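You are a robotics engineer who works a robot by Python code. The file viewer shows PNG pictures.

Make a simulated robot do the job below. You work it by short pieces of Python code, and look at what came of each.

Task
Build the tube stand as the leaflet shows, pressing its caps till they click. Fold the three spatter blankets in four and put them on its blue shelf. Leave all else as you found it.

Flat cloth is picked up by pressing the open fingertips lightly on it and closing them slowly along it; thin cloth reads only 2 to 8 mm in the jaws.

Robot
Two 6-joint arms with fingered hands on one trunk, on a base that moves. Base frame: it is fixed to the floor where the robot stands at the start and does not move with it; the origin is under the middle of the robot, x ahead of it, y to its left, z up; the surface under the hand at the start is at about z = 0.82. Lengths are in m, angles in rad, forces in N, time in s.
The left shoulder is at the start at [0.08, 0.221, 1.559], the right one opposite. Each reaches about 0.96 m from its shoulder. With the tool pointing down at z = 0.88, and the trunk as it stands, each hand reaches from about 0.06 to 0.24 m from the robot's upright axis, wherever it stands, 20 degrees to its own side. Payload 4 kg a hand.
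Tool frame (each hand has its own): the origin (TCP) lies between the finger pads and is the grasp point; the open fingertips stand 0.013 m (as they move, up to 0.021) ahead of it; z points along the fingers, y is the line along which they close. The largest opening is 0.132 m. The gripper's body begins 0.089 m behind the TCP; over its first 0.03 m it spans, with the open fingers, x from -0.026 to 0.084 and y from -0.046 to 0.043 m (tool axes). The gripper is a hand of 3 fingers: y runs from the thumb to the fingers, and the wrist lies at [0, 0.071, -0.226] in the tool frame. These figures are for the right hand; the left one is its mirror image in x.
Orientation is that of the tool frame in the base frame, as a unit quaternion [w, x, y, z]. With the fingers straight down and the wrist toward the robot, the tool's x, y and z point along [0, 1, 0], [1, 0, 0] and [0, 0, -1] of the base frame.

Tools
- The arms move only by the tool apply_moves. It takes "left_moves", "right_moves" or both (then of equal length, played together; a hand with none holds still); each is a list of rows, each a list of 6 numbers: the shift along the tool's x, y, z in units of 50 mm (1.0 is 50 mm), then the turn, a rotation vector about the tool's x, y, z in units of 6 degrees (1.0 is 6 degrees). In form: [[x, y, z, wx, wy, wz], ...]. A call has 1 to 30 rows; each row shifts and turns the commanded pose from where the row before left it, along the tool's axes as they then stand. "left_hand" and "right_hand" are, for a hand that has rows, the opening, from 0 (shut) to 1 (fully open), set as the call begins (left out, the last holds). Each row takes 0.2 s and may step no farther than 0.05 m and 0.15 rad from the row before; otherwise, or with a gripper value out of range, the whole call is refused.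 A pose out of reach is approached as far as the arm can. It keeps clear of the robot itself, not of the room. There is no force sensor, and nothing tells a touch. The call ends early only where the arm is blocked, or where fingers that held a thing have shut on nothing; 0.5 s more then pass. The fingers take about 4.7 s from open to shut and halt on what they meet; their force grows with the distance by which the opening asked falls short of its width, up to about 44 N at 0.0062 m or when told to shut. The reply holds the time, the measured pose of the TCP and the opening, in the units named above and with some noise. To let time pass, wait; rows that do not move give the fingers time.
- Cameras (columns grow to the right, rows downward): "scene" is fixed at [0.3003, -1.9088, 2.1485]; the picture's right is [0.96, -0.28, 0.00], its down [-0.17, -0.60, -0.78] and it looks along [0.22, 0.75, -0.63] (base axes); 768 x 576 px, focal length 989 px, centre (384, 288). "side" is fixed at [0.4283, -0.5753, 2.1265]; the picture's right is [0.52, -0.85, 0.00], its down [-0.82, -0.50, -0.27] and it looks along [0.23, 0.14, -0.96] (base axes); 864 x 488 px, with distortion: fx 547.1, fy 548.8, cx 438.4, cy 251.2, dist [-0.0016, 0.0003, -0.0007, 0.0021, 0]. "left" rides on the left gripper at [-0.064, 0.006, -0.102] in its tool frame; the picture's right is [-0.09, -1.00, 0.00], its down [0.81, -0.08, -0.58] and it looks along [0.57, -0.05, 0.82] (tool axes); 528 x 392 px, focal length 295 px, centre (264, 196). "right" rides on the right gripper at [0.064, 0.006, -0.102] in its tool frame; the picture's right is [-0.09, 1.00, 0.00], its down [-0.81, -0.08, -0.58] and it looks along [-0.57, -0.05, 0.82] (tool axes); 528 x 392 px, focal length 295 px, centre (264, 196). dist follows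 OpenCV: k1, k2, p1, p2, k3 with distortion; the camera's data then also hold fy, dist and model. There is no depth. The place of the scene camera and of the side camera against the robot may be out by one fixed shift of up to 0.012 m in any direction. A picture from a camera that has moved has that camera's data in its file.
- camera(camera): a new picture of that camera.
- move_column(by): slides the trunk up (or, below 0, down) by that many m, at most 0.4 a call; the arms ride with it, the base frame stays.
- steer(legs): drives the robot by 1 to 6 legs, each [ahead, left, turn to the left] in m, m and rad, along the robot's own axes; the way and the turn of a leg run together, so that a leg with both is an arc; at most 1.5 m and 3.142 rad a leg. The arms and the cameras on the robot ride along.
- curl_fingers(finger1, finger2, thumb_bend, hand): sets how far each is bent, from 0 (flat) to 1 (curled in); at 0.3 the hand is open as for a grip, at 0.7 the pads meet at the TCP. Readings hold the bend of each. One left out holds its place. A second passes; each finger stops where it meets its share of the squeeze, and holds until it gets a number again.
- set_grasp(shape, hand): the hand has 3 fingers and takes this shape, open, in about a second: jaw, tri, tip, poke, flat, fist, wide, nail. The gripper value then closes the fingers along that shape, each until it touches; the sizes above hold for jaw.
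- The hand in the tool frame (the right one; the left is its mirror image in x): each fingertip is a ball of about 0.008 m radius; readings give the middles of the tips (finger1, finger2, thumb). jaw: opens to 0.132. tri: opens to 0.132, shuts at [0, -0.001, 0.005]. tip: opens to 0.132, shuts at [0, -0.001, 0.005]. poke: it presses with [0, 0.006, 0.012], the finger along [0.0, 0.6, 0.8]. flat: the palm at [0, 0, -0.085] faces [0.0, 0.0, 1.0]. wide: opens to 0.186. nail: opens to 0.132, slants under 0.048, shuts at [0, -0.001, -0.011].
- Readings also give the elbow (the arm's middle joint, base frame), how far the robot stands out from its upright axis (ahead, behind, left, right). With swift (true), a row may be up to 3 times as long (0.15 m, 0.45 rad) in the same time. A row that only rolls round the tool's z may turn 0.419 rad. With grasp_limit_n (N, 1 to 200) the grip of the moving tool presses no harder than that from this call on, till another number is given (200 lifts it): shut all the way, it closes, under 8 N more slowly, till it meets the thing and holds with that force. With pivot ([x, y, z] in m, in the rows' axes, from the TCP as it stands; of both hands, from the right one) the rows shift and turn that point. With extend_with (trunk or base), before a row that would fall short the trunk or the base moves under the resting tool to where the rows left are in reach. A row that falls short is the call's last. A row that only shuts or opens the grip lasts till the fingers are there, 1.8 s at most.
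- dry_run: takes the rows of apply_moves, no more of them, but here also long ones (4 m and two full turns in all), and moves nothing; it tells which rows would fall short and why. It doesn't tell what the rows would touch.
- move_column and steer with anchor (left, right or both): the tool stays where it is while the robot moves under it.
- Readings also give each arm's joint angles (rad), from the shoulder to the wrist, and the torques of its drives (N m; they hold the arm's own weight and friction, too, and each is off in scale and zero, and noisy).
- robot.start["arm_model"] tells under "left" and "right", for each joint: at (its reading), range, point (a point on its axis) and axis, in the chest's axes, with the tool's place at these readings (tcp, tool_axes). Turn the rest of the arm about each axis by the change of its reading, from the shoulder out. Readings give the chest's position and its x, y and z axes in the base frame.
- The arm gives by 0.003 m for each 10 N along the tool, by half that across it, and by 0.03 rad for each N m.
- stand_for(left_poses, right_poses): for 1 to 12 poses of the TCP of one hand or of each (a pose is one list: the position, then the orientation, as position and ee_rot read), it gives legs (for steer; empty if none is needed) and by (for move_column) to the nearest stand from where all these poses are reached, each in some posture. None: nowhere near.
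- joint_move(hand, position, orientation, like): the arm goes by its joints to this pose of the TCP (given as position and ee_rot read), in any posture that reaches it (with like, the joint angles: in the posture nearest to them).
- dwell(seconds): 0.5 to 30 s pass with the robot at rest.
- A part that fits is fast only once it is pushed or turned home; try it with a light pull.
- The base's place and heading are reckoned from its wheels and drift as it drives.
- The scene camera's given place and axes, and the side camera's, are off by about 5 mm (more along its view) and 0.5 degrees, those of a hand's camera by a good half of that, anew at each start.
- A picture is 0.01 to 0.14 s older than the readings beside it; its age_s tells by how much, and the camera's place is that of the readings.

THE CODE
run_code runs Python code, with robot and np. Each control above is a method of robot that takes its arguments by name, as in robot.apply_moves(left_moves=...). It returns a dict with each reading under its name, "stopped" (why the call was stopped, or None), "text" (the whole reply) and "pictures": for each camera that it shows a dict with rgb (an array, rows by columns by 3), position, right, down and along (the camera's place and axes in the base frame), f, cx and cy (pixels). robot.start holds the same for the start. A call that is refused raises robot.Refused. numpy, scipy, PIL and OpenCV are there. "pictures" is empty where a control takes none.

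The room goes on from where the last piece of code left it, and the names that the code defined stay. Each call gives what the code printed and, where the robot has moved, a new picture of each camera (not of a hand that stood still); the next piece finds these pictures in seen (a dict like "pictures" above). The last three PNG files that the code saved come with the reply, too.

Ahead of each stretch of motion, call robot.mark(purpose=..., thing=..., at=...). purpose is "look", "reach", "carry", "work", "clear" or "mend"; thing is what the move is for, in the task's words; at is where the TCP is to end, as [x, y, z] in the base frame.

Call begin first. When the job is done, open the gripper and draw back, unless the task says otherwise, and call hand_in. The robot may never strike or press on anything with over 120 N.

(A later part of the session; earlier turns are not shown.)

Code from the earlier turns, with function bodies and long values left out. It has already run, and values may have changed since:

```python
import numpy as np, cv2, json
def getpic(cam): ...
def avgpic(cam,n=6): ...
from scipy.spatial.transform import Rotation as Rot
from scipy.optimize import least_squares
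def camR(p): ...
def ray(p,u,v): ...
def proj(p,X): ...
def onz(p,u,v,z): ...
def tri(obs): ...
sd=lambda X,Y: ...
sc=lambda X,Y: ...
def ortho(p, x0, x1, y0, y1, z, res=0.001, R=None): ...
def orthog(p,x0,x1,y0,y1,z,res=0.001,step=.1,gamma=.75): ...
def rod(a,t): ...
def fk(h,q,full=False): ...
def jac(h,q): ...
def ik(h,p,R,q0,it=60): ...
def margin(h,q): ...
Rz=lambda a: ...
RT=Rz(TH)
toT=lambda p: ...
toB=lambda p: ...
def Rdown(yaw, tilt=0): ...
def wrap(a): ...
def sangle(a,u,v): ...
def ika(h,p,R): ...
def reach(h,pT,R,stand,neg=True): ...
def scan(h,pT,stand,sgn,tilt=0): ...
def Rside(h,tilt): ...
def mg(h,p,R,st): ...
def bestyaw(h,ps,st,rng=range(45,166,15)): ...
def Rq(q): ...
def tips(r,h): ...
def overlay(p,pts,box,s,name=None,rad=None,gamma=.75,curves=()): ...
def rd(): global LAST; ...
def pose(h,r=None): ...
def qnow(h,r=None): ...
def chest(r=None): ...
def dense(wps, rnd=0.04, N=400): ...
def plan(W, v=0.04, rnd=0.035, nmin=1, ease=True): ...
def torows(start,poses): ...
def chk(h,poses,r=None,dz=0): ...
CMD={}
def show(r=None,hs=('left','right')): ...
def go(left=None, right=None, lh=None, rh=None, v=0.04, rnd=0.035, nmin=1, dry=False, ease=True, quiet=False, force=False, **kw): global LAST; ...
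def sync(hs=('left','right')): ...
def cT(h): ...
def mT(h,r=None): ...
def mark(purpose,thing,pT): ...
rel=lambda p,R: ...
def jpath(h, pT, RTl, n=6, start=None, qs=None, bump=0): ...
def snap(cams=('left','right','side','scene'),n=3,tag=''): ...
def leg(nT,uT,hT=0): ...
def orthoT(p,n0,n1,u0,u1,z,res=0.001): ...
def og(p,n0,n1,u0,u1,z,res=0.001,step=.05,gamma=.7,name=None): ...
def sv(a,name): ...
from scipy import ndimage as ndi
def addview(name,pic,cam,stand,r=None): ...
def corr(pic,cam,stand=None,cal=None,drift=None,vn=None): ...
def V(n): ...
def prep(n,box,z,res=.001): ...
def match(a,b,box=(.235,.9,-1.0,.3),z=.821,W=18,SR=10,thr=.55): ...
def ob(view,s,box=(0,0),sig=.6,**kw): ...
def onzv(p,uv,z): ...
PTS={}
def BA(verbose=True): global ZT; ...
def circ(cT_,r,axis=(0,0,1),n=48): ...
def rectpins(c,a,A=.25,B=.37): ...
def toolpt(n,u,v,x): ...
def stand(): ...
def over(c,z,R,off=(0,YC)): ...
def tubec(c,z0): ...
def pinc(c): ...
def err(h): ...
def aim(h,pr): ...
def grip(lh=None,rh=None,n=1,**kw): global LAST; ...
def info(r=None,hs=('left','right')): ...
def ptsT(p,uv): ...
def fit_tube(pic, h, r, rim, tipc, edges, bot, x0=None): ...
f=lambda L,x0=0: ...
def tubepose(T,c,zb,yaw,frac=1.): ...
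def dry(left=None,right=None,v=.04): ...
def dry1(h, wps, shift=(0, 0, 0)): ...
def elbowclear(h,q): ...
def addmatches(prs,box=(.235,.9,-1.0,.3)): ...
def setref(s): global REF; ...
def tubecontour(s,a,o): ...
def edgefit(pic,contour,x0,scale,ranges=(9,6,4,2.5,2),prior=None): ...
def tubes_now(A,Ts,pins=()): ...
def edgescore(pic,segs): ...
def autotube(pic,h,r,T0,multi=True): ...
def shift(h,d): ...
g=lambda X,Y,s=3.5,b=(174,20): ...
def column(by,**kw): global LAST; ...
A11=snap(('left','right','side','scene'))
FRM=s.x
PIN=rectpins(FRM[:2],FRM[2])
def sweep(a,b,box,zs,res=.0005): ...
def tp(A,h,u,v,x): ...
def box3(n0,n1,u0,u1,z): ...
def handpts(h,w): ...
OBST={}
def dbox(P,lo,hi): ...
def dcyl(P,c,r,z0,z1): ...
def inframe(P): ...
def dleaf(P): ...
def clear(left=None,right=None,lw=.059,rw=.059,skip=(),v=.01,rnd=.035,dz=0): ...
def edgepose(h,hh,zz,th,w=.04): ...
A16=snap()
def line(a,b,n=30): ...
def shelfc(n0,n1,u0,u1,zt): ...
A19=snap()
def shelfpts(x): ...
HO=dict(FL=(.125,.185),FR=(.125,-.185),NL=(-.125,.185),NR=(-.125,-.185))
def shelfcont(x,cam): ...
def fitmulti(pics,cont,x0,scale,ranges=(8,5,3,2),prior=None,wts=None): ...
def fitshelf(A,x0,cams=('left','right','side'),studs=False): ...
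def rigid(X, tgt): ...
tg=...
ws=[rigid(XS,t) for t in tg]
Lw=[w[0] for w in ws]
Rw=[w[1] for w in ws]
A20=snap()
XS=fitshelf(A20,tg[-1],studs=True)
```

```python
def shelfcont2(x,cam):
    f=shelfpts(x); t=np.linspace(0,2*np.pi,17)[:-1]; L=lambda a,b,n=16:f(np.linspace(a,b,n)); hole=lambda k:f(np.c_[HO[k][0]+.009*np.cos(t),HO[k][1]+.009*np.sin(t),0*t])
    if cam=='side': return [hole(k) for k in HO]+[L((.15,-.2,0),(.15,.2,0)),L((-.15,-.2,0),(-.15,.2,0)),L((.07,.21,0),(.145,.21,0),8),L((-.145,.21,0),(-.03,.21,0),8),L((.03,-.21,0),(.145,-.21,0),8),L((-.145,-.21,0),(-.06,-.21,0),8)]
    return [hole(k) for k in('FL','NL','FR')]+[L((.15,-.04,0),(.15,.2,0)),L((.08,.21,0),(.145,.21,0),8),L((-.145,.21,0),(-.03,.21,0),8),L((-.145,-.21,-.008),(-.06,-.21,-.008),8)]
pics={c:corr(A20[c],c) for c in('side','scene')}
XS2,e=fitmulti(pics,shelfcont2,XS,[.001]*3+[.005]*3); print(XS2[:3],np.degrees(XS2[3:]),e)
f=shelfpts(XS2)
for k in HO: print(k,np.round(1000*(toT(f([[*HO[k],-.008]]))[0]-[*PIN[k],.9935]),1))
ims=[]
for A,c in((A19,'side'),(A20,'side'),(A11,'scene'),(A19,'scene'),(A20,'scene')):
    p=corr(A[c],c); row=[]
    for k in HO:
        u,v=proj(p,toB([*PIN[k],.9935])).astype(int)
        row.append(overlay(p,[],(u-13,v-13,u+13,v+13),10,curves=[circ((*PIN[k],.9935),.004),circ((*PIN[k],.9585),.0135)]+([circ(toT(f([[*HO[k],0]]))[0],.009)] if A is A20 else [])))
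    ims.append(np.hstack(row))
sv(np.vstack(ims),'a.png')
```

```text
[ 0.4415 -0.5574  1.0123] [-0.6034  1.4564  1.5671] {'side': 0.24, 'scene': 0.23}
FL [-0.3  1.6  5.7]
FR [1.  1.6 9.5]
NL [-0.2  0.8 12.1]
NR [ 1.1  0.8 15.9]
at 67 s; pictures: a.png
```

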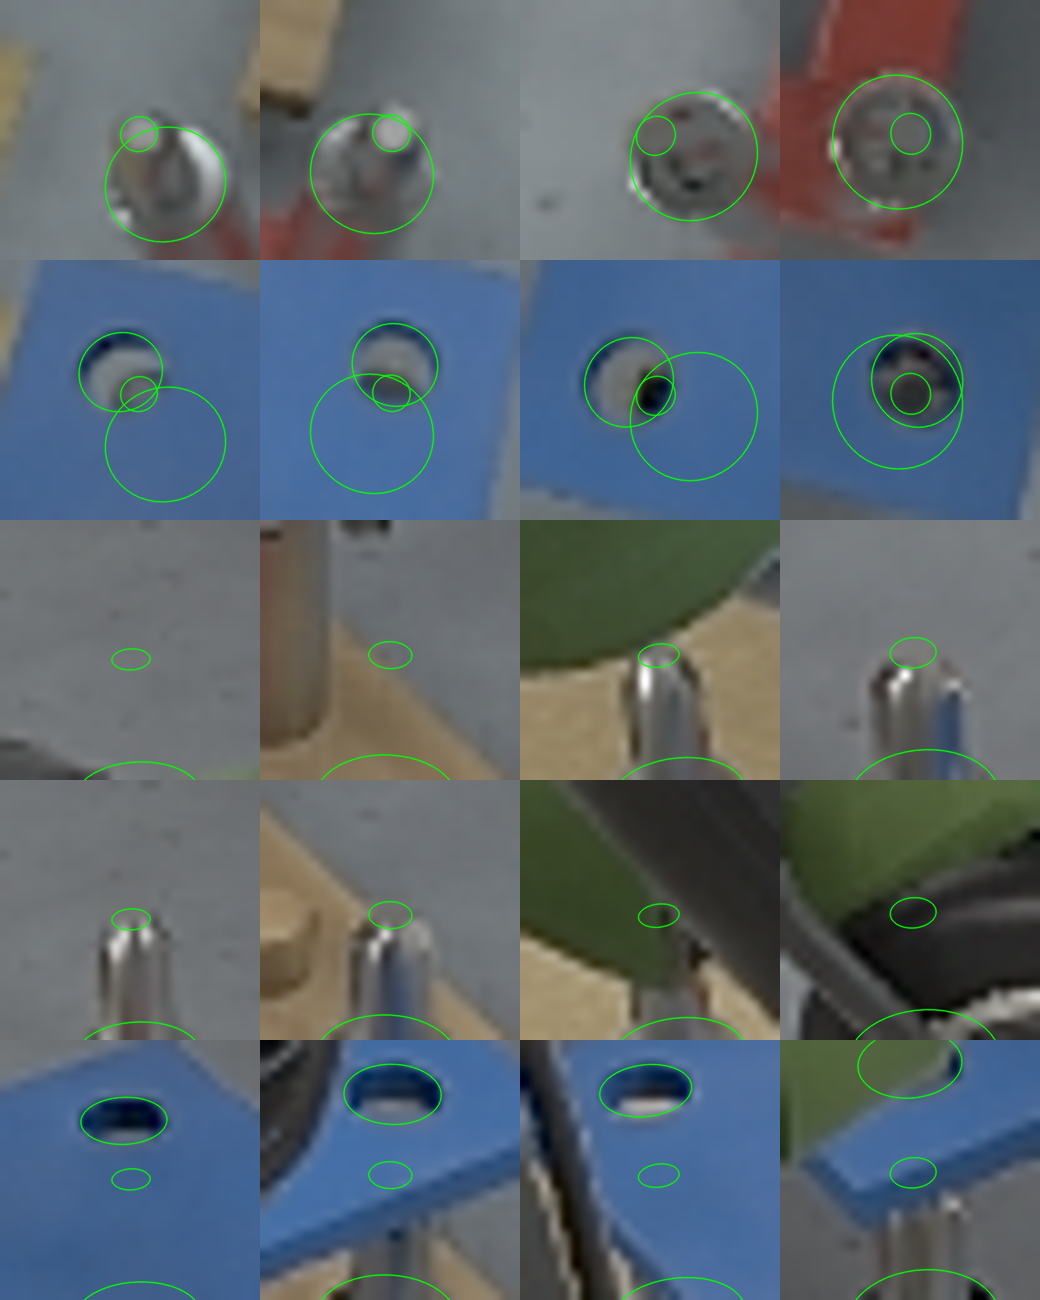

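```python
XS=XS2
tg=[np.r_[FRM[0],FRM[1],1.005,0,0,FRM[2]],np.r_[FRM[0],FRM[1],.9915,0,0,FRM[2]]]
ws=[rigid(XS,t) for t in tg]
mark('work','blue shelf',ws[-1][0][0])
r=go([w[0] for w in ws],[w[1] for w in ws],v=.005,rnd=.004); info()
A21=snap(('side','scene'))
def shelfchk(A,x0):
    pics={c:corr(A[c],c) for c in('side','scene')}
    X,e=fitmulti(pics,shelfcont2,x0,[.001]*3+[.005]*3); print(X[:3],np.degrees(X[3:]),e); f=shelfpts(X)
    for k in HO: print(k,np.round(1000*(toT(f([[*HO[k],-.008]]))[0]-[*PIN[k],.9585]),1))
    ims=[]
    for c,p in pics.items():
        row=[]
        for k in HO:
            u,v=proj(p,f([[*HO[k],0]])[0]).astype(int); row.append(overlay(p,[],(u-18,v-18,u+18,v+22),8))
        ims.append(np.hstack(row))
    sv(np.vstack(ims),'a.png'); return X
XS=shelfchk(A21,tg[-1])
```

```text
left rows 6 margin 0.3 jump 0.03 q [ 0.44  0.13  1.48  0.09 -1.64 -1.97]
right rows 6 margin 0.31 jump 0.05 q [-0.11 -0.03  1.65  0.11 -1.61 -1.48]
left T[ 0.4549 -0.3788  0.9857] w0.0298 err(mm) [0.3 1.2 1.5] rot(deg) [-1.6  0.1 -0.2]
right T[ 0.428  -0.7337  0.9849] w0.0295 err(mm) [0.2 2.2 2.4] rot(deg) [ 3.3 -0.  -0.2]
left tips [[-0.0119, 0.0181, 0.0015], [0.0121, 0.0174, 0.0024], [0.0002, -0.0178, 0.001]] tq [1.99, 10.46, -0.36, 6.03, -1.07, 0.81, -0.13]
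right tips [[0.0117, 0.017, 0.0023], [-0.0124, 0.0167, 0.0019], [0.0, -0.0162, 0.001]] tq [0.79, 11.17, 0.72, 8.78, -1.29, -0.19, -0.24]
[ 0.4414 -0.5587  0.9912] [ 0.1154 -0.1814  1.2776] {'side': 0.24, 'scene': 0.23}
FL [ 0.9 -0.2 25.4]
FR [ 0.2 -0.3 24.7]
NL [ 0.9  0.2 24.6]
NR [ 0.2  0.2 23.9]
at 68 s; pictures: scene, right, left, side, a.png
```

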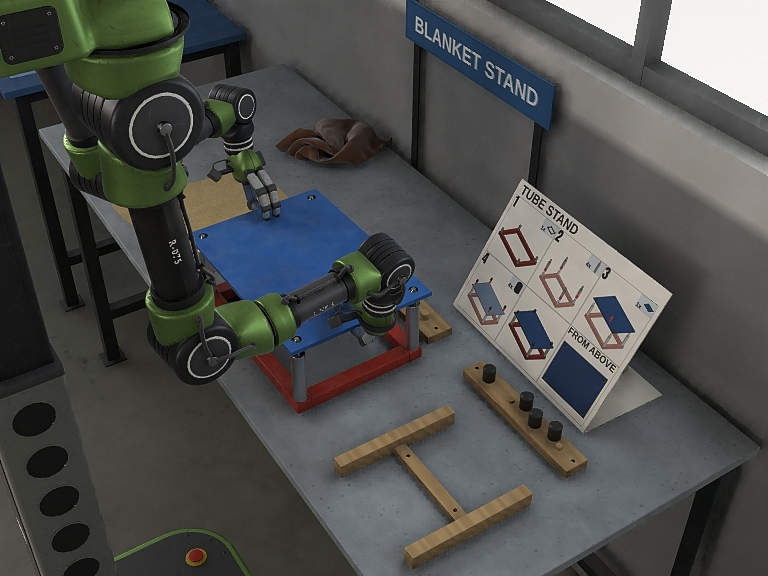

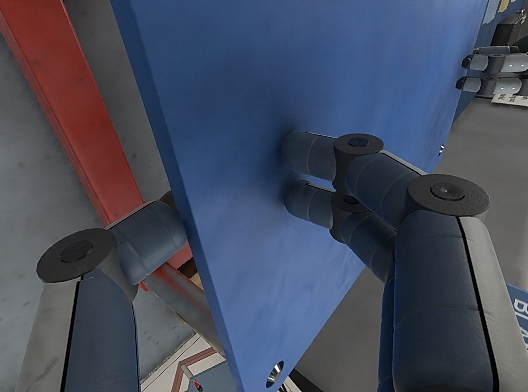

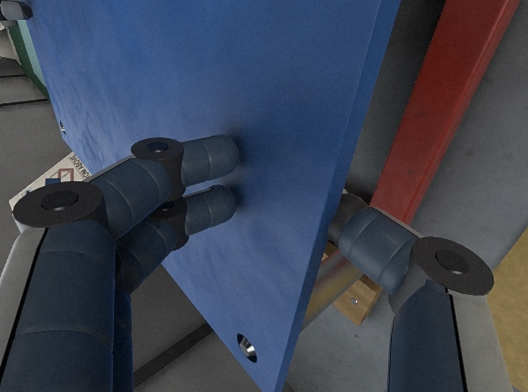

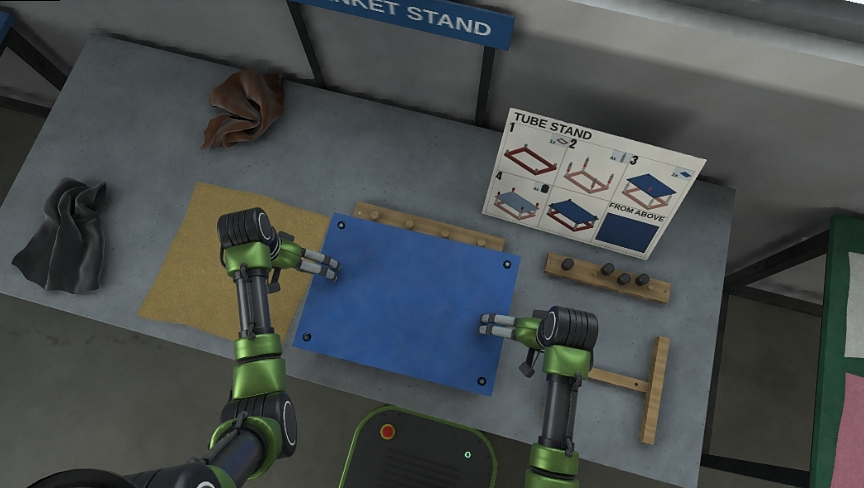

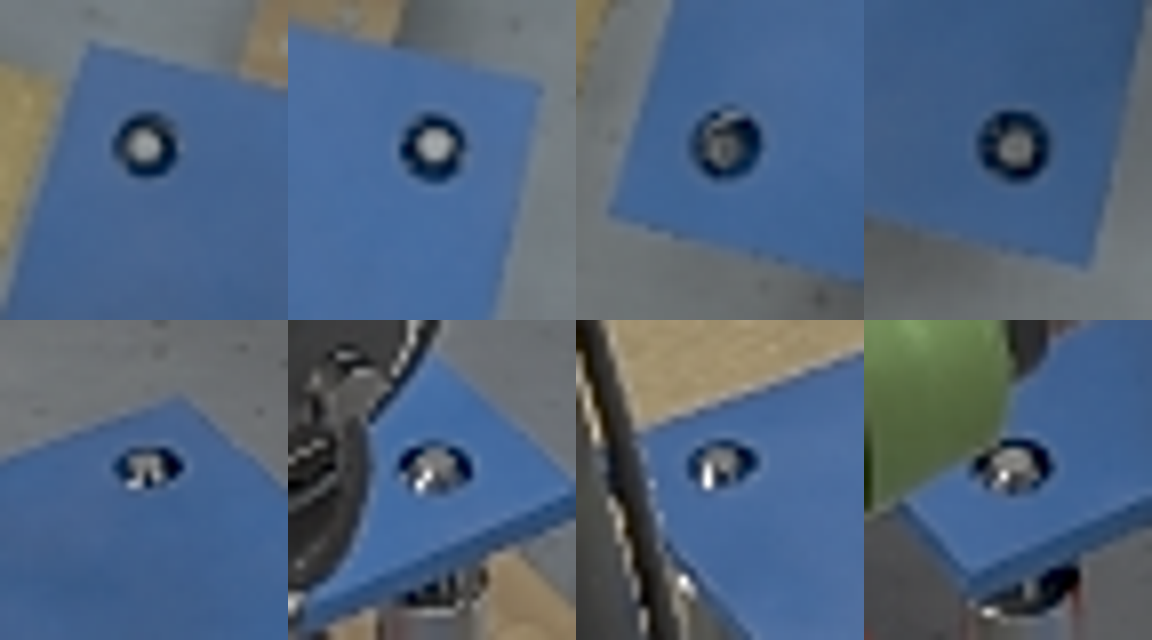

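```python
r=go([shift('left',[0,0,-.0275])],[shift('right',[0,0,-.027])],v=.006); info()
A22=snap(('side','scene')); XS=shelfchk(A22,np.r_[FRM[0],FRM[1],.9665,0,0,FRM[2]])
```

```text
left rows 6 margin 0.37 jump 0.02 q [ 0.44  0.14  1.39  0.09 -1.56 -1.98]
right rows 6 margin 0.4 jump 0.06 q [-0.11 -0.02  1.57  0.11 -1.53 -1.49]
left T[ 0.4546 -0.3785  0.962 ] w0.0306 err(mm) [0.1 1.4 5.3] rot(deg) [-1.8  0.1 -0.2]
right T[ 0.4285 -0.7341  0.9622] w0.0294 err(mm) [0.7 1.9 6.7] rot(deg) [ 3.4 -0.2 -0.2]
left tips [[-0.012, 0.0188, 0.0018], [0.0122, 0.019, 0.0026], [-0.0001, -0.0158, 0.0011]] tq [1.96, 7.1, -1.0, 3.52, -1.72, 1.06, -0.17]
right tips [[0.0124, 0.0186, 0.0021], [-0.0124, 0.0167, 0.0019], [-0.0001, -0.0152, 0.0007]] tq [1.04, 7.98, 1.03, 4.9, -2.85, -0.09, -0.17]
[ 0.4416 -0.5588  0.9678] [0.0986 0.0297 1.2768] {'side': 0.24, 'scene': 0.23}
FL [ 1.  -0.3  1.6]
FR [ 0.3 -0.3  1. ]
NL [1.  0.2 1.7]
NR [0.3 0.2 1.1]
at 70 s; pictures: scene, right, left, side, a.png
```

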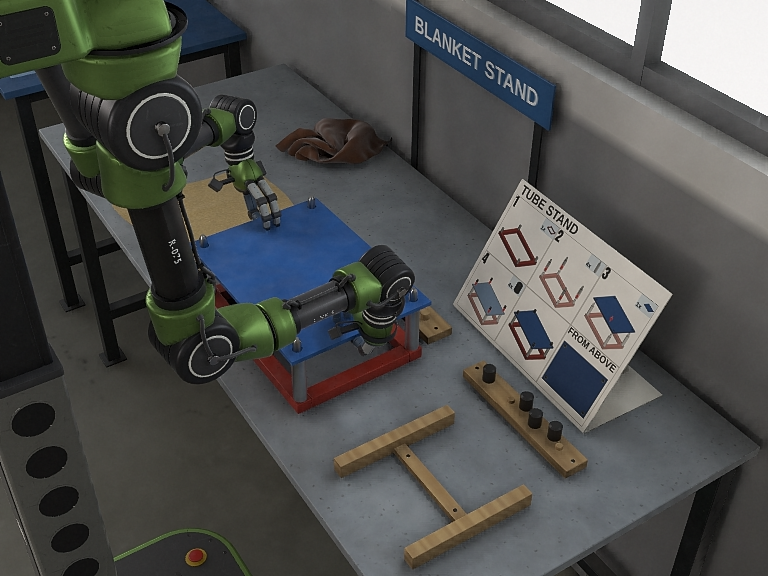

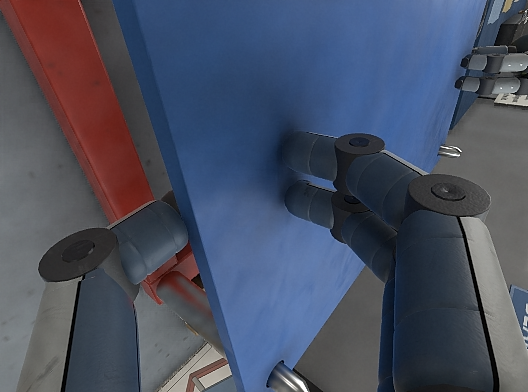

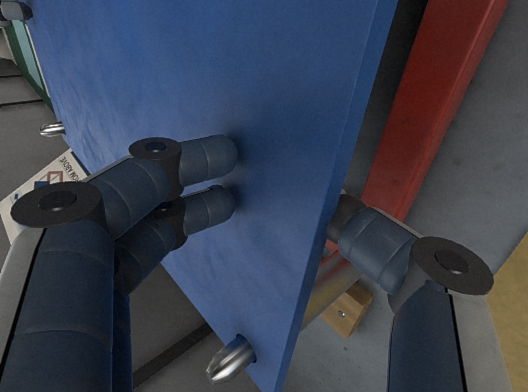

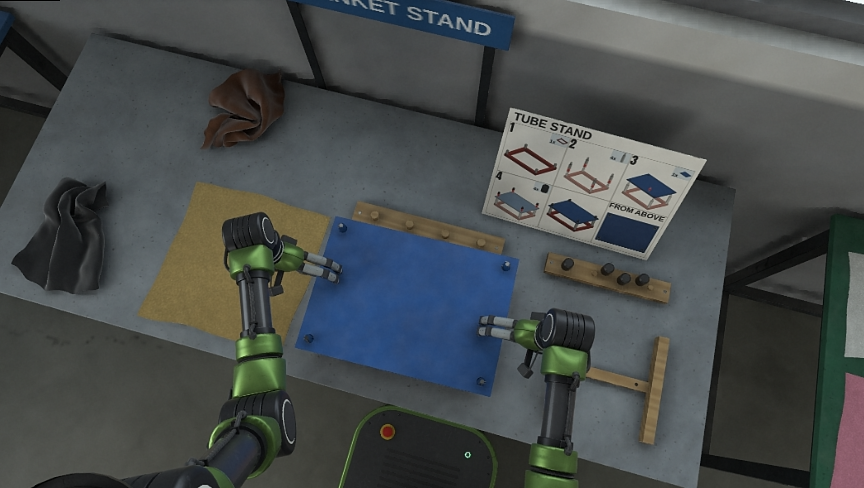

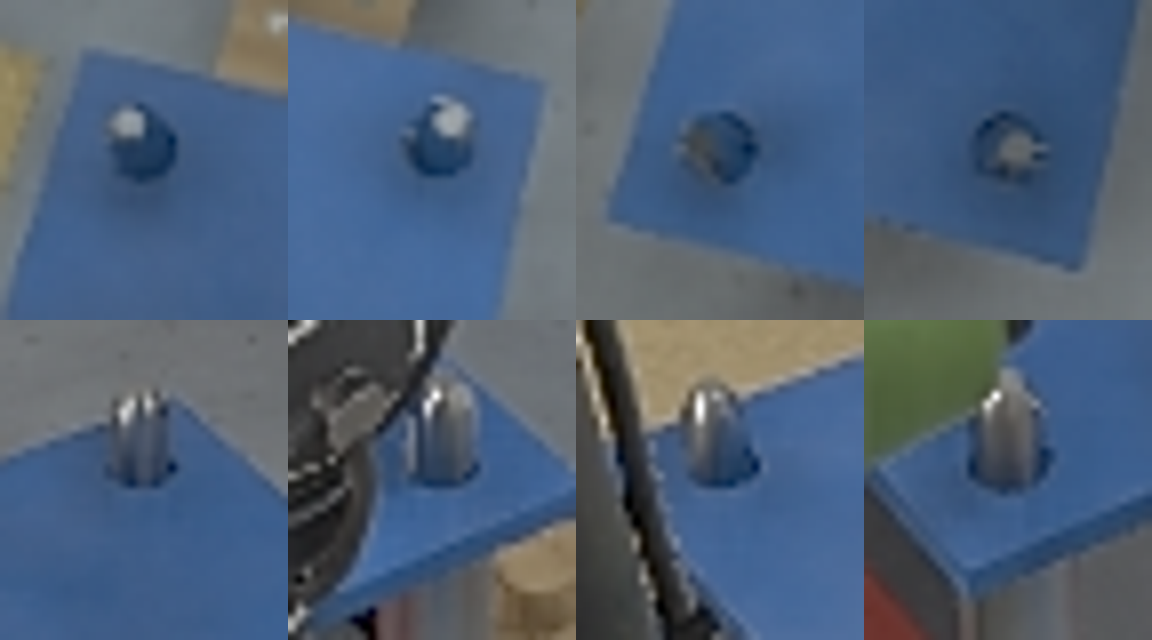

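```python
CAP={k:toT(PTS['c%d'%k])[:2] for k in(1,2,3,4)}; print(CAP)
def capc(c,z0=.8415,r=.0125,H=.028): return [circ((*c,z0),r),circ((*c,z0+H-.0025),r),circ((*c,z0+H),r-.0025)]
cv=sum([capc(c) for c in CAP.values()],[])
a=overlay(corr(A16['left'],'left'),[],(120,260,280,370),5,curves=cv,gamma=.55); b=overlay(corr(A16['right'],'right'),[],(300,235,420,345),5,curves=cv,gamma=.55)
c=overlay(V('S0'),[],(460,350,600,460),10,curves=cv,gamma=.55)[:800]
sv(np.vstack([np.hstack([a,b]),c]),'a.png')
for cz in (1.49,1.46):
    st=list(stand()); st[3]=cz; print(cz,'      ',' '.join('%3d'%y for y in range(0,181,15)))
    for nm,p in dict(c1=(*CAP[1],.864),c3=(*CAP[3],.864),c4=(*CAP[4],.864),NR=(*PIN['NR'],1.03),FR=(*PIN['FR'],1.03),NL=(*PIN['NL'],1.03),FL=(*PIN['FL'],.97),FLu=(*PIN['FL'],1.03)).items(): print('%10s'%nm,scan('right',p,st,-1))
```

```text
{1: array([ 0.6474, -0.8878]), 2: array([ 0.66  , -0.9814]), 3: array([ 0.6471, -1.023 ]), 4: array([ 0.6568, -1.0667])}
1.49          0  15  30  45  60  75  90 105 120 135 150 165 180
        c1    .   .   .   .   .   .  45  67  81  92  63  26   .
        c3    .   .   .   .   .   .   .   .  55  72  84  60  21
        c4    .   .   .   .   .   .   .   .   .  45  65  72  33
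        NR    .   .   .   .   .   4  20  20  17  15   .  14  17
        FR    .   .   .   .   .   9  23  37  49  37  10   .  16
        NL    .   4  18  32  45  56  34   6   .  22  48  50  38
        FL    .   .   .   .   .   .   .   .  27   .  34   .   .
       FLu    .   .   .   .   .   .  47  53  19   .  24  58  43
1.46          0  15  30  45  60  75  90 105 120 135 150 165 180
        c1    .   .   .   .   .  42  50  62  75  88  57  23   .
        c3    .   .   .   .   .   .   .  56  67  80  85  54  18
        c4    .   .   .   .   .   .   .   .  47  68  81  65  29
        NR    .   .   .   .   .   .  12  14  11   9   .   8  10
        FR    .   .   .   .   .   4  18  31  42  34   9   .  14
        NL    .   .  12  26  38  50  31   5   .  20  45  44  31
        FL    .   .   .   .   .   .   .  48  22   .  27  45   .
       FLu    .   .   .   .   .  34  61  49  16   .  22  54  58
at 70 s; pictures: a.png
```

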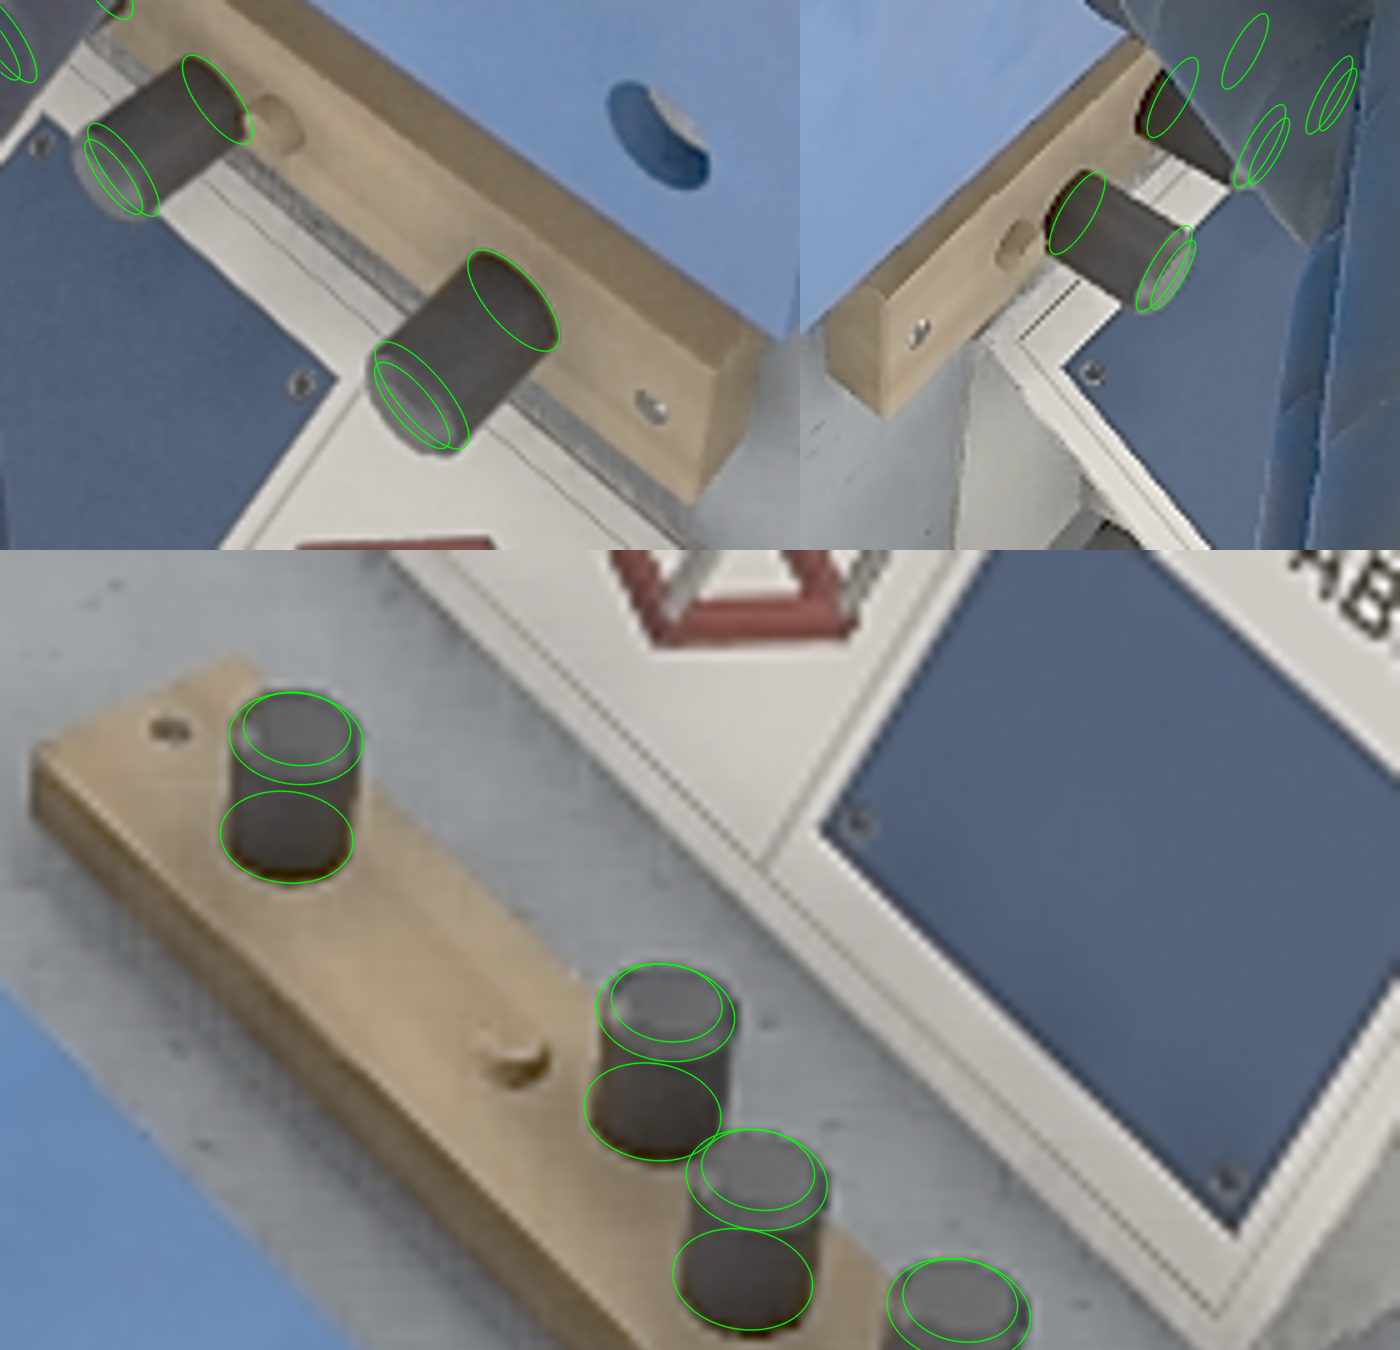

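```python
OBST['shelf']=lambda P:dbox(inframe(P),(-.15,-.21,.9598),(.15,.21,.9678))
OBST['rest']=lambda P:dbox(P,(.28,-1.18,.82),(.55,-.88,.852))
OBST['racks']=lambda P:np.minimum(dbox(P,(.617,-1.15,.82),(.677,-.83,.8415)),dbox(P,(.617,-.735,.82),(.677,-.35,.853)))
CAPSLEFT=[1,2,3,4]
OBST['caps']=lambda P:np.min([dcyl(P,CAP[k],.0125,.84,.871) for k in CAPSLEFT]+[np.full(len(P),9.)],0)
mark('clear','blue shelf',(.455,-.3,.97))
r=go([shift('left',[0,0,.004])],[shift('right',[0,0,.004])],lh=.38,rh=.38,nmin=3,ease=False)
pl,Rl=cT('left'); pr,Rr=cT('right')
CZ=1.465; dz=CZ-chest()[0][2]; ZC=.864
outL=(pl+[0,.06,.006],Rl); outR=(pr+[0,-.06,.006],Rr); upR=(pr+[.01,-.10,.05],Rr)
hov=over(CAP[1],.925-dz,Rdown(-135))
Rw=[outR,upR]+jpath('right',*hov,n=8,start=upR,bump=.02)
Lw=[outL]+[(outL[0]+np.array([0,.15,.085])*s,Rl) for s in np.linspace(.12,1,9)]
for (p,_),(q,_) in zip(Lw,Rw): print(p,q)
clear(Lw,Rw,.05,.05,rnd=.02)
```

```text
left rows 3 margin 0.44 jump 0.03 q [ 0.43  0.14  1.39  0.09 -1.57 -1.98]
right rows 3 margin 0.46 jump 0.06 q [-0.11 -0.02  1.57  0.11 -1.54 -1.49]
left T[ 0.4537 -0.3793  0.9607] w0.0499 err(mm) [-0.9  0.7  0. ] rot(deg) [-0.   0.1 -0.2]
right T[ 0.4281 -0.7361  0.9613] w0.0507 err(mm) [ 0.3 -0.2  1.8] rot(deg) [ 0.2 -0.1 -0. ]
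[ 0.4546 -0.32    0.9667] [ 0.4278 -0.796   0.9655]
[ 0.4546 -0.302   0.9769] [ 0.4378 -0.836   1.0095]
[ 0.4546 -0.2855  0.9862] [ 0.5144 -0.8355  1.0281]
[ 0.4546 -0.269   0.9956] [ 0.5812 -0.8537  1.0463]
[ 0.4546 -0.2525  1.0049] [ 0.6307 -0.8839  1.0595]
[ 0.4546 -0.236   1.0143] [ 0.6592 -0.9158  1.0644]
[ 0.4546 -0.2195  1.0236] [ 0.6683 -0.9385  1.0609]
[ 0.4546 -0.203   1.033 ] [ 0.6637 -0.943   1.052 ]
[ 0.4546 -0.1865  1.0423] [ 0.654  -0.9252  1.0441]
[ 0.4546 -0.17    1.0517] [ 0.6484 -0.8869  1.0441]
left margin 0.29 jump 0.02 elbow 0.282 {}
right margin 0.29 jump 0.03 elbow 0.214 {}
hand-hand 295
at 72 s; pictures: scene, right, left, side
```

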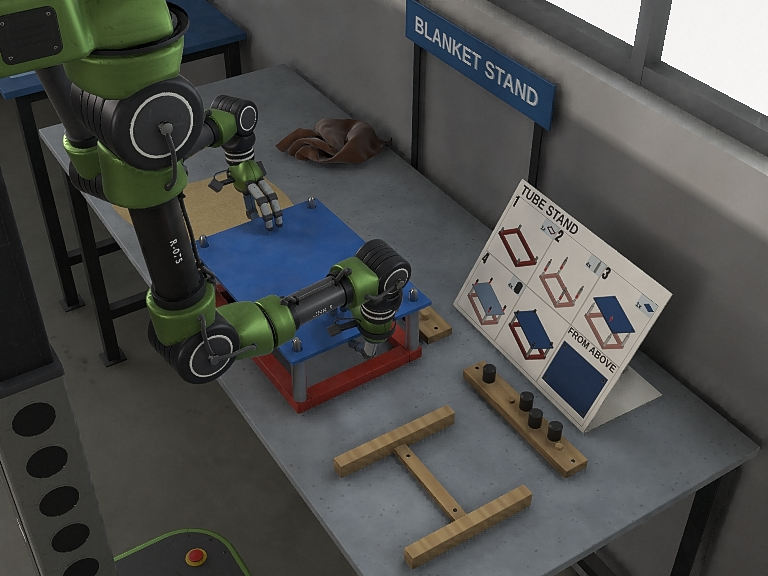

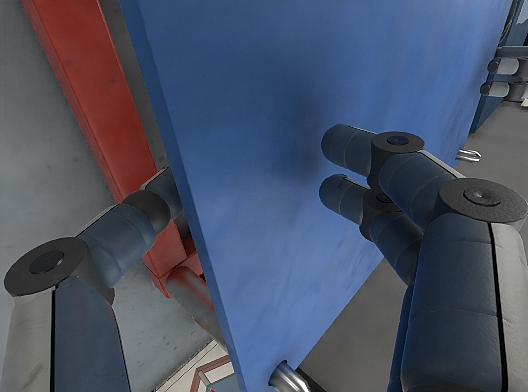

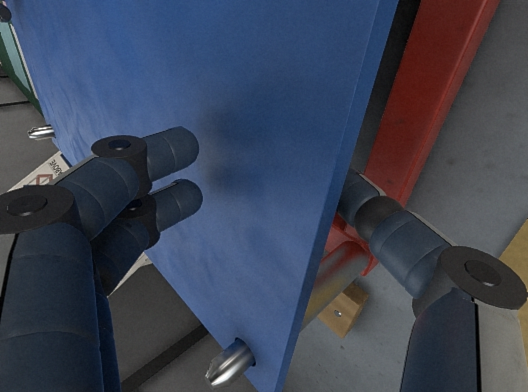

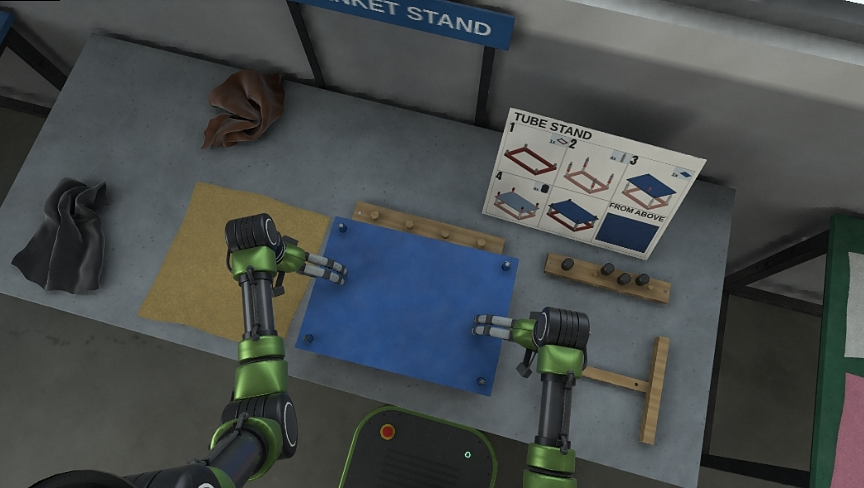

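```python
def clear(left=None,right=None,lw=.059,rw=.059,skip=(),v=.01,rnd=.035,dz=0,lim=40):
    W={h:[CMD[h]]+[(toB(p),RT@R) for p,R in w] for h,w in(('left',left),('right',right)) if w is not None}
    PL=plan(W,v,rnd); c,Rc=chest(); allp={}
    for h in W:
        H=handpts(h,lw if h=='left' else rw); m,j,qs=chk(h,PL[h],dz=dz); best={}; allp[h]=[]; ec=9
        for i,(p,R) in enumerate(PL[h]):
            P=toT(p+H[:,:3]@R.T); rad=H[:,3]
            if i<len(qs):
                pts=toT(c+[0,0,dz]+fk(h,qs[i],True)[2]@Rc.T); P=np.vstack([P]+[pts[2]+(pts[4]-pts[2])*s for s in(0,.25,.5,.75)]); rad=np.r_[rad,.08,.06,.05,.05]; ec=min(ec,elbowclear(h,qs[i]))
            allp[h].append((P,rad))
            for k,f in OBST.items():
                if k in skip: continue
                d=1000*(f(P)-rad); a=d.argmin()
                if k not in best or d[a]<best[k][0]: best[k]=(round(d[a],1),round(i/len(PL[h]),2),int(a))
        print(h,'margin',m,'jump',j,'elbow %.3f'%ec,{k:tuple(map(float,b)) for k,b in best.items() if b[0]<lim})
    if len(W)==2: print('hand-hand',round(1000*min((np.linalg.norm(a[0][:,None]-b[0][None],axis=2)-a[1][:,None]-b[1][None]).min() for a,b in zip(allp['left'],allp['right']))))
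outL=(pl+[0,.055,.010],Rl); outR=(pr+[0,-.055,.010],Rr)
Rw[0]=outR; Lw[0]=outL
clear(Lw,Rw,.05,.05,rnd=.02)
```

```text
left margin 0.29 jump 0.02 elbow 0.282 {'shelf': (5.8, 0.0, 9.0)}
right margin 0.29 jump 0.03 elbow 0.214 {'shelf': (4.8, 0.0, 18.0)}
hand-hand 295
at 72 s; pictures: none, as the robot has not moved
```

```python
mark('reach','caps',(*CAP[1],ZC))
r=go(Lw,Rw,v=.045,rnd=.02)
column(dz)
B0=snap(('right',))
def capcontour(b,a,o,H=.029,r=.0125):
    # b: centre of the open end, a: axis pointing from the top to the open end
    e1=(o-b)-a*((o-b)@a); d=np.linalg.norm(e1); e1/=d; e2=np.cross(a,e1); segs=[]
    ring=lambda c,r_,t0,t1,n:np.array([c+r_*(np.cos(t)*e1+np.sin(t)*e2) for t in np.linspace(t0,t1,n)])
    for g in(-1,1):
        t=g*np.arccos(min(1,r/d)); segs.append(np.array([b-a*l+r*(np.cos(t)*e1+np.sin(t)*e2) for l in np.linspace(.001,H-.003,8)]))
    segs+=[ring(b,r,-1.3,1.3,14),ring(b-a*(H-.002),r,-1.4,1.4,14),ring(b-a*H,r-.002,-3.1,3.1,26)]
    return segs
def fitcap(pic,r,b0,a0=(0,0,1.),free=True,h='right',name='a.png',extra=()):
    p,R=pose(h,r); c=corr(pic,h); o=R.T@(c['position']-p); a0=np.array(a0,float)
    def cont(x):
        a=np.array([x[3],x[4],1.]); a/=np.linalg.norm(a); return [p+sg@R.T for sg in capcontour(x[:3],a,o)]
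    best=None; xp=np.r_[b0,a0[:2]/a0[2]]
    for d in([0,0,0],[.002,0,0],[-.002,0,0],[0,.002,0],[0,-.002,0]):
        x,e=edgefit(c,cont,xp+np.r_[d,0,0],[.001]*3+[.01]*2,ranges=(6,4,2.5,2),prior=(xp,np.array([.005,.005,.0008]+[.05 if free else .002]*2))); s=edgescore(c,cont(x))
        if best is None or s>best[1]: best=(x,s)
    x,s=best; a=np.array([x[3],x[4],1.]); a/=np.linalg.norm(a)
    print('cap in tool',x[:3],'tilt',np.degrees(x[3:]).round(1),'score %.2f'%s,'| bottom T',toT(p+R@x[:3]),'lean',np.degrees(toT(R@a)[:2]).round(1))
    u,v=proj(c,p+R@(x[:3]-a*.012)).astype(int); bx=(u-75,v-65,u+75,v+65)
    sv(np.hstack([overlay(c,[],bx,4,gamma=.55),overlay(c,[],bx,4,curves=cont(x)+list(extra),gamma=.55)]),name); return x[:3],a
def intool(PT,h='right'): p,R=mT(h); return R.T@(np.array(PT)-p)
b,a=fitcap(B0['right'],B0['r'],intool((*CAP[1],.8415)),free=False)
```

```text
left rows 34 margin 0.29 jump 0.07 q [ 0.79  0.49  1.16  0.08 -1.72 -2.32]
right rows 34 margin 0.29 jump 0.14 q [ 0.09  0.45  1.25  0.54 -1.25  2.22]
left T[ 0.4533 -0.1691  1.0511] w0.0498 err(mm) [-1.3  0.8 -0.6] rot(deg) [-0.   0.1 -0.2]
right T[ 0.6485 -0.8861  1.0461] w0.0507 err(mm) [0.1 0.7 2. ] rot(deg) [ 0.  -0.2 -0. ]
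left T[ 0.453  -0.1692  0.9329] w0.0498 err(mm) [-1.6  0.8  0.1] rot(deg) [-0.   0.1 -0.2]
right T[ 0.6482 -0.8871  0.9276] w0.0507 err(mm) [-0.2 -0.2  2.4] rot(deg) [ 0.  -0.2 -0. ]
chest 1.4652
cap in tool [0.0014 0.0019 0.0813] tilt [0. 0.] score 0.22 | bottom T [ 0.6481 -0.8894  0.8463] lean [0.2 0. ]
at 82 s; pictures: scene, right, left, side, a.png
```

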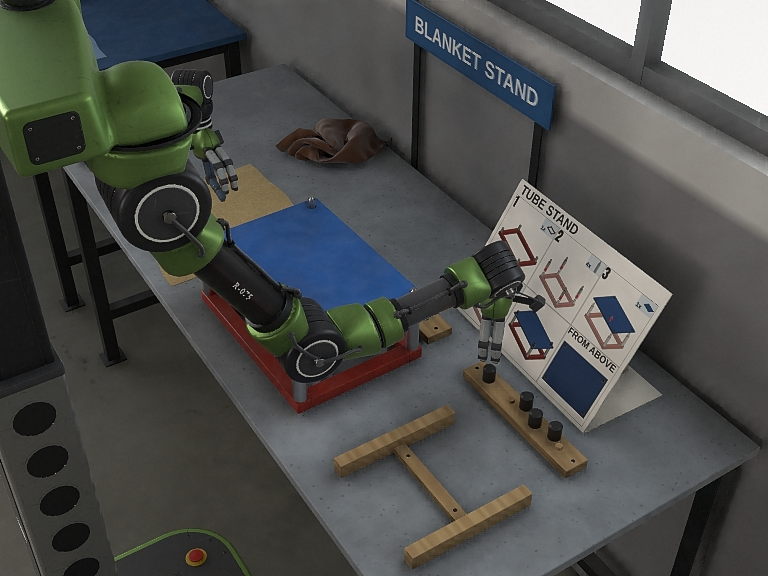

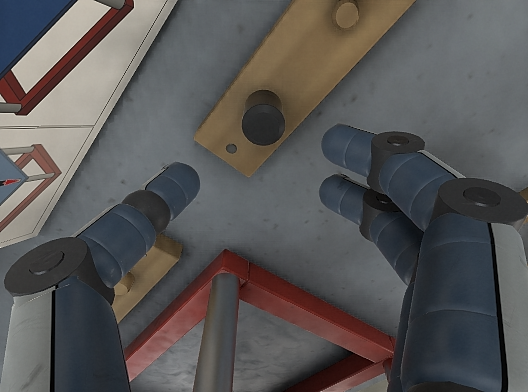

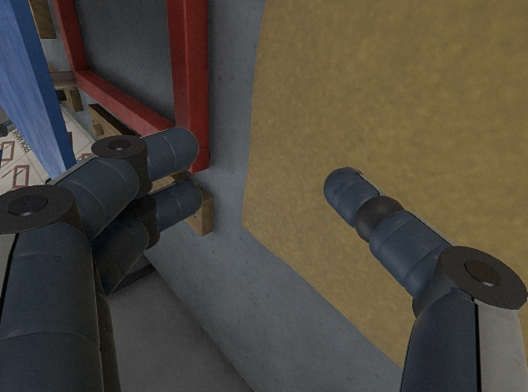

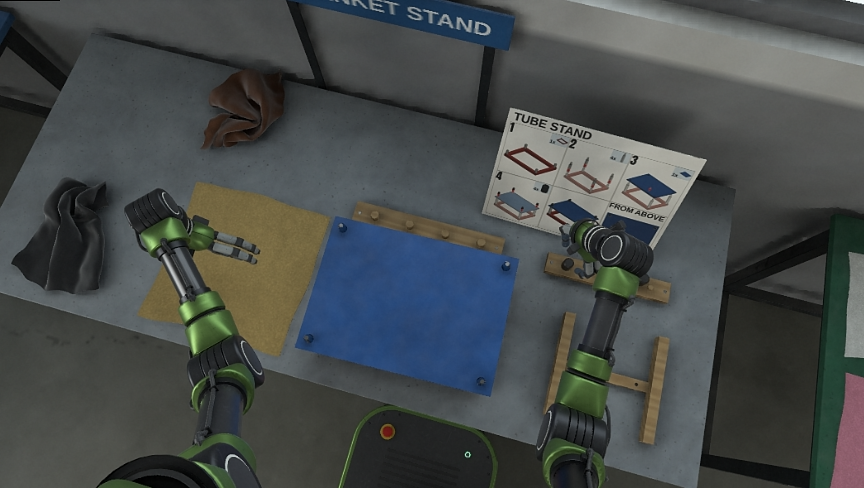

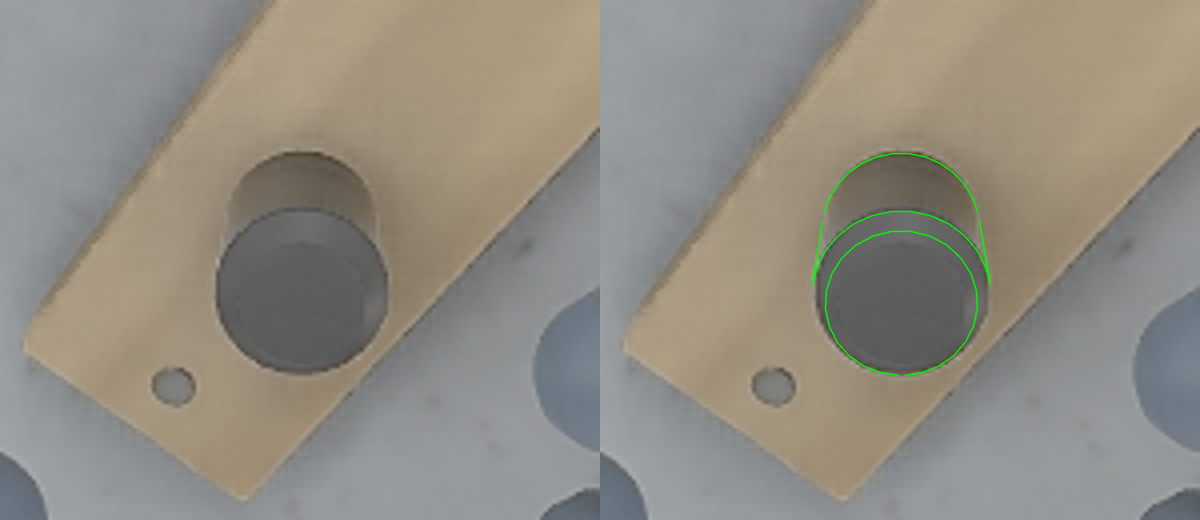

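```python
CD=dict(r=.0128,H=.030,cr=.003,ch=.003)
def capcontour(b,a,o,d=None):
    d=d or CD; r,H=d['r'],d['H']
    e1=(o-b)-a*((o-b)@a); dd=np.linalg.norm(e1); e1/=dd; e2=np.cross(a,e1); segs=[]
    ring=lambda c,r_,t0,t1,n:np.array([c+r_*(np.cos(t)*e1+np.sin(t)*e2) for t in np.linspace(t0,t1,n)])
    for g in(-1,1):
        t=g*np.arccos(min(1,r/dd)); segs.append(np.array([b-a*l+r*(np.cos(t)*e1+np.sin(t)*e2) for l in np.linspace(.001,H-.004,8)]))
    top=b-a*H; el=np.arctan2(-(o-top)@a,dd)
    segs+=[ring(b,r,-1.3,1.3,14),ring(b-a*(H-d['ch']),r,-3.1,3.1,30) if el>.9 else ring(b-a*(H-d['ch']),r,-2,2,20),ring(top,r-d['cr'],-3.1,3.1,20)]
    return segs
pics={'right':corr(B0['right'],'right'),'left':corr(A16['left'],'left'),'scene':V('S0')}
cont=lambda x,k:capcontour(toB([x[0],x[1],.8415]),np.array([0,0,-1.]),pics[k]['position'],dict(r=x[2],H=x[3],cr=x[4],ch=x[5]))
x,e=fitmulti(pics,cont,[.647,-.8878,.0128,.030,.003,.003],[.001]*6,ranges=(3,2,2,1.5),prior=(np.array([.647,-.8878,.0128,.030,.003,.003]),np.array([.01,.01,.01,.01,.001,.001]))); print(x,e)
CD=dict(r=x[2],H=x[3],cr=x[4],ch=x[5]); CAP[1]=x[:2]
sv(np.hstack([overlay(pics['right'],[],(225,75,305,155),7,curves=cont(x,'right'),gamma=.55),overlay(pics['left'],[],(175,290,255,370),7,curves=cont(x,'left'),gamma=.55)]),'b.png')
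```

```text
[ 0.6473 -0.8884  0.0123  0.0275 -0.0001  0.    ] {'right': 0.28, 'left': 0.29, 'scene': 0.25}
at 82 s; pictures: b.png
```

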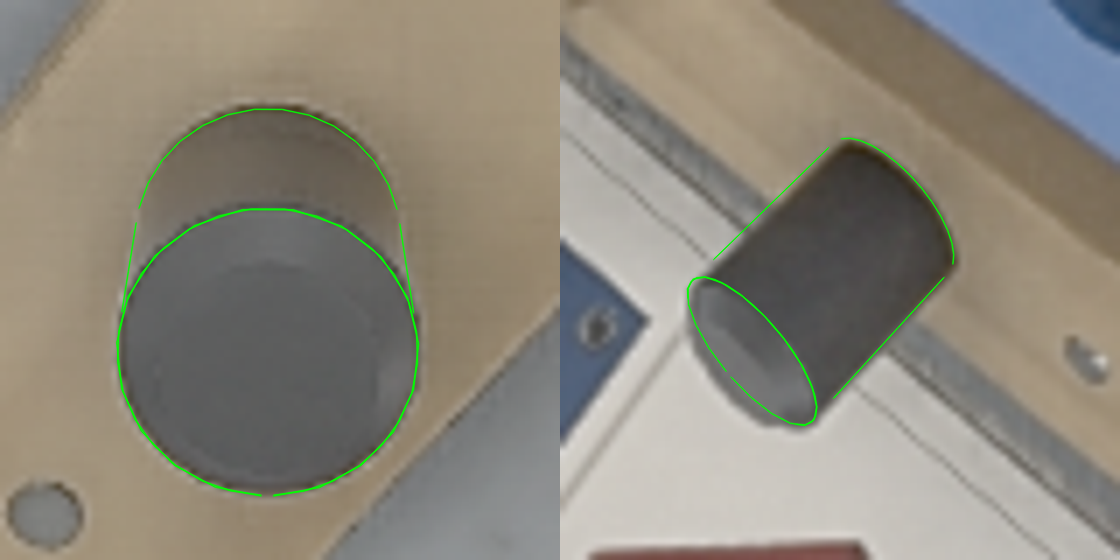

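```python
CD=dict(r=.0125,H=.0305,cr=.003,ch=.003)
_cc=capcontour
def capcontour(b,a,o,d=None): return _cc(b,a,o,d)[:4]
OFF=(-.0005,.0025)
r=go(right=[aim('right',over(CAP[1],ZC,Rdown(-135),OFF))],v=.025,quiet=True); show(hs=['right'])
r=grip(rh=.12); info(hs=['right'])
B1=snap(('right',),n=2); CB=fitcap(B1['right'],B1['r'],intool((*CAP[1],.8415)))
```

```text
right T[ 0.649  -0.8867  0.8629] w0.0507 err(mm) [-0.6  0.1  1.3] rot(deg) [ 0.  -0.2 -0. ]
right T[ 0.6492 -0.8869  0.8628] w0.0192 err(mm) [-0.4 -0.1  1.2] rot(deg) [ 0.  -0.2 -0. ]
right tips [[0.0113, 0.0161, 0.0041], [-0.0131, 0.0162, 0.0048], [0.0, -0.0136, 0.0022]] tq [0.23, 22.07, 0.81, 8.05, 0.51, 0.08, -0.18]
Traceback (most recent call last):
  File "code55", line 8, in <module>
    B1=snap(('right',),n=2); CB=fitcap(B1['right'],B1['r'],intool((*CAP[1],.8415)))
                                ~~~~~~^^^^^^^^^^^^^^^^^^^^^^^^^^^^^^^^^^^^^^^^^^^^^
  File "code53", line 20, in fitcap
    x,e=edgefit(c,cont,xp+np.r_[d,0,0],[.001]*3+[.01]*2,ranges=(6,4,2.5,2),prior=(xp,np.array([.005,.005,.0008]+[.05 if free else .002]*2))); s=edgescore(c,cont(x))
        ~~~~~~~^^^^^^^^^^^^^^^^^^^^^^^^^^^^^^^^^^^^^^^^^^^^^^^^^^^^^^^^^^^^^^^^^^^^^^^^^^^^^^^^^^^^^^^^^^^^^^^^^^^^^^^^^^^^^^^^^^^^^^^^^^^^^
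  File "code24", line 32, in edgefit
    s=least_squares(res,x,loss='cauchy',f_scale=max(.5,R_/4),x_scale=scale); x=s.x
  File "code24", line 30, in res
    e=((uvn(x)[0]-E)*N).sum(1)*w
        ~~~~~~~~~^~
ValueError: operands could not be broadcast together with shapes (50,2) (60,2)
at 85 s; pictures: scene, right, side
```

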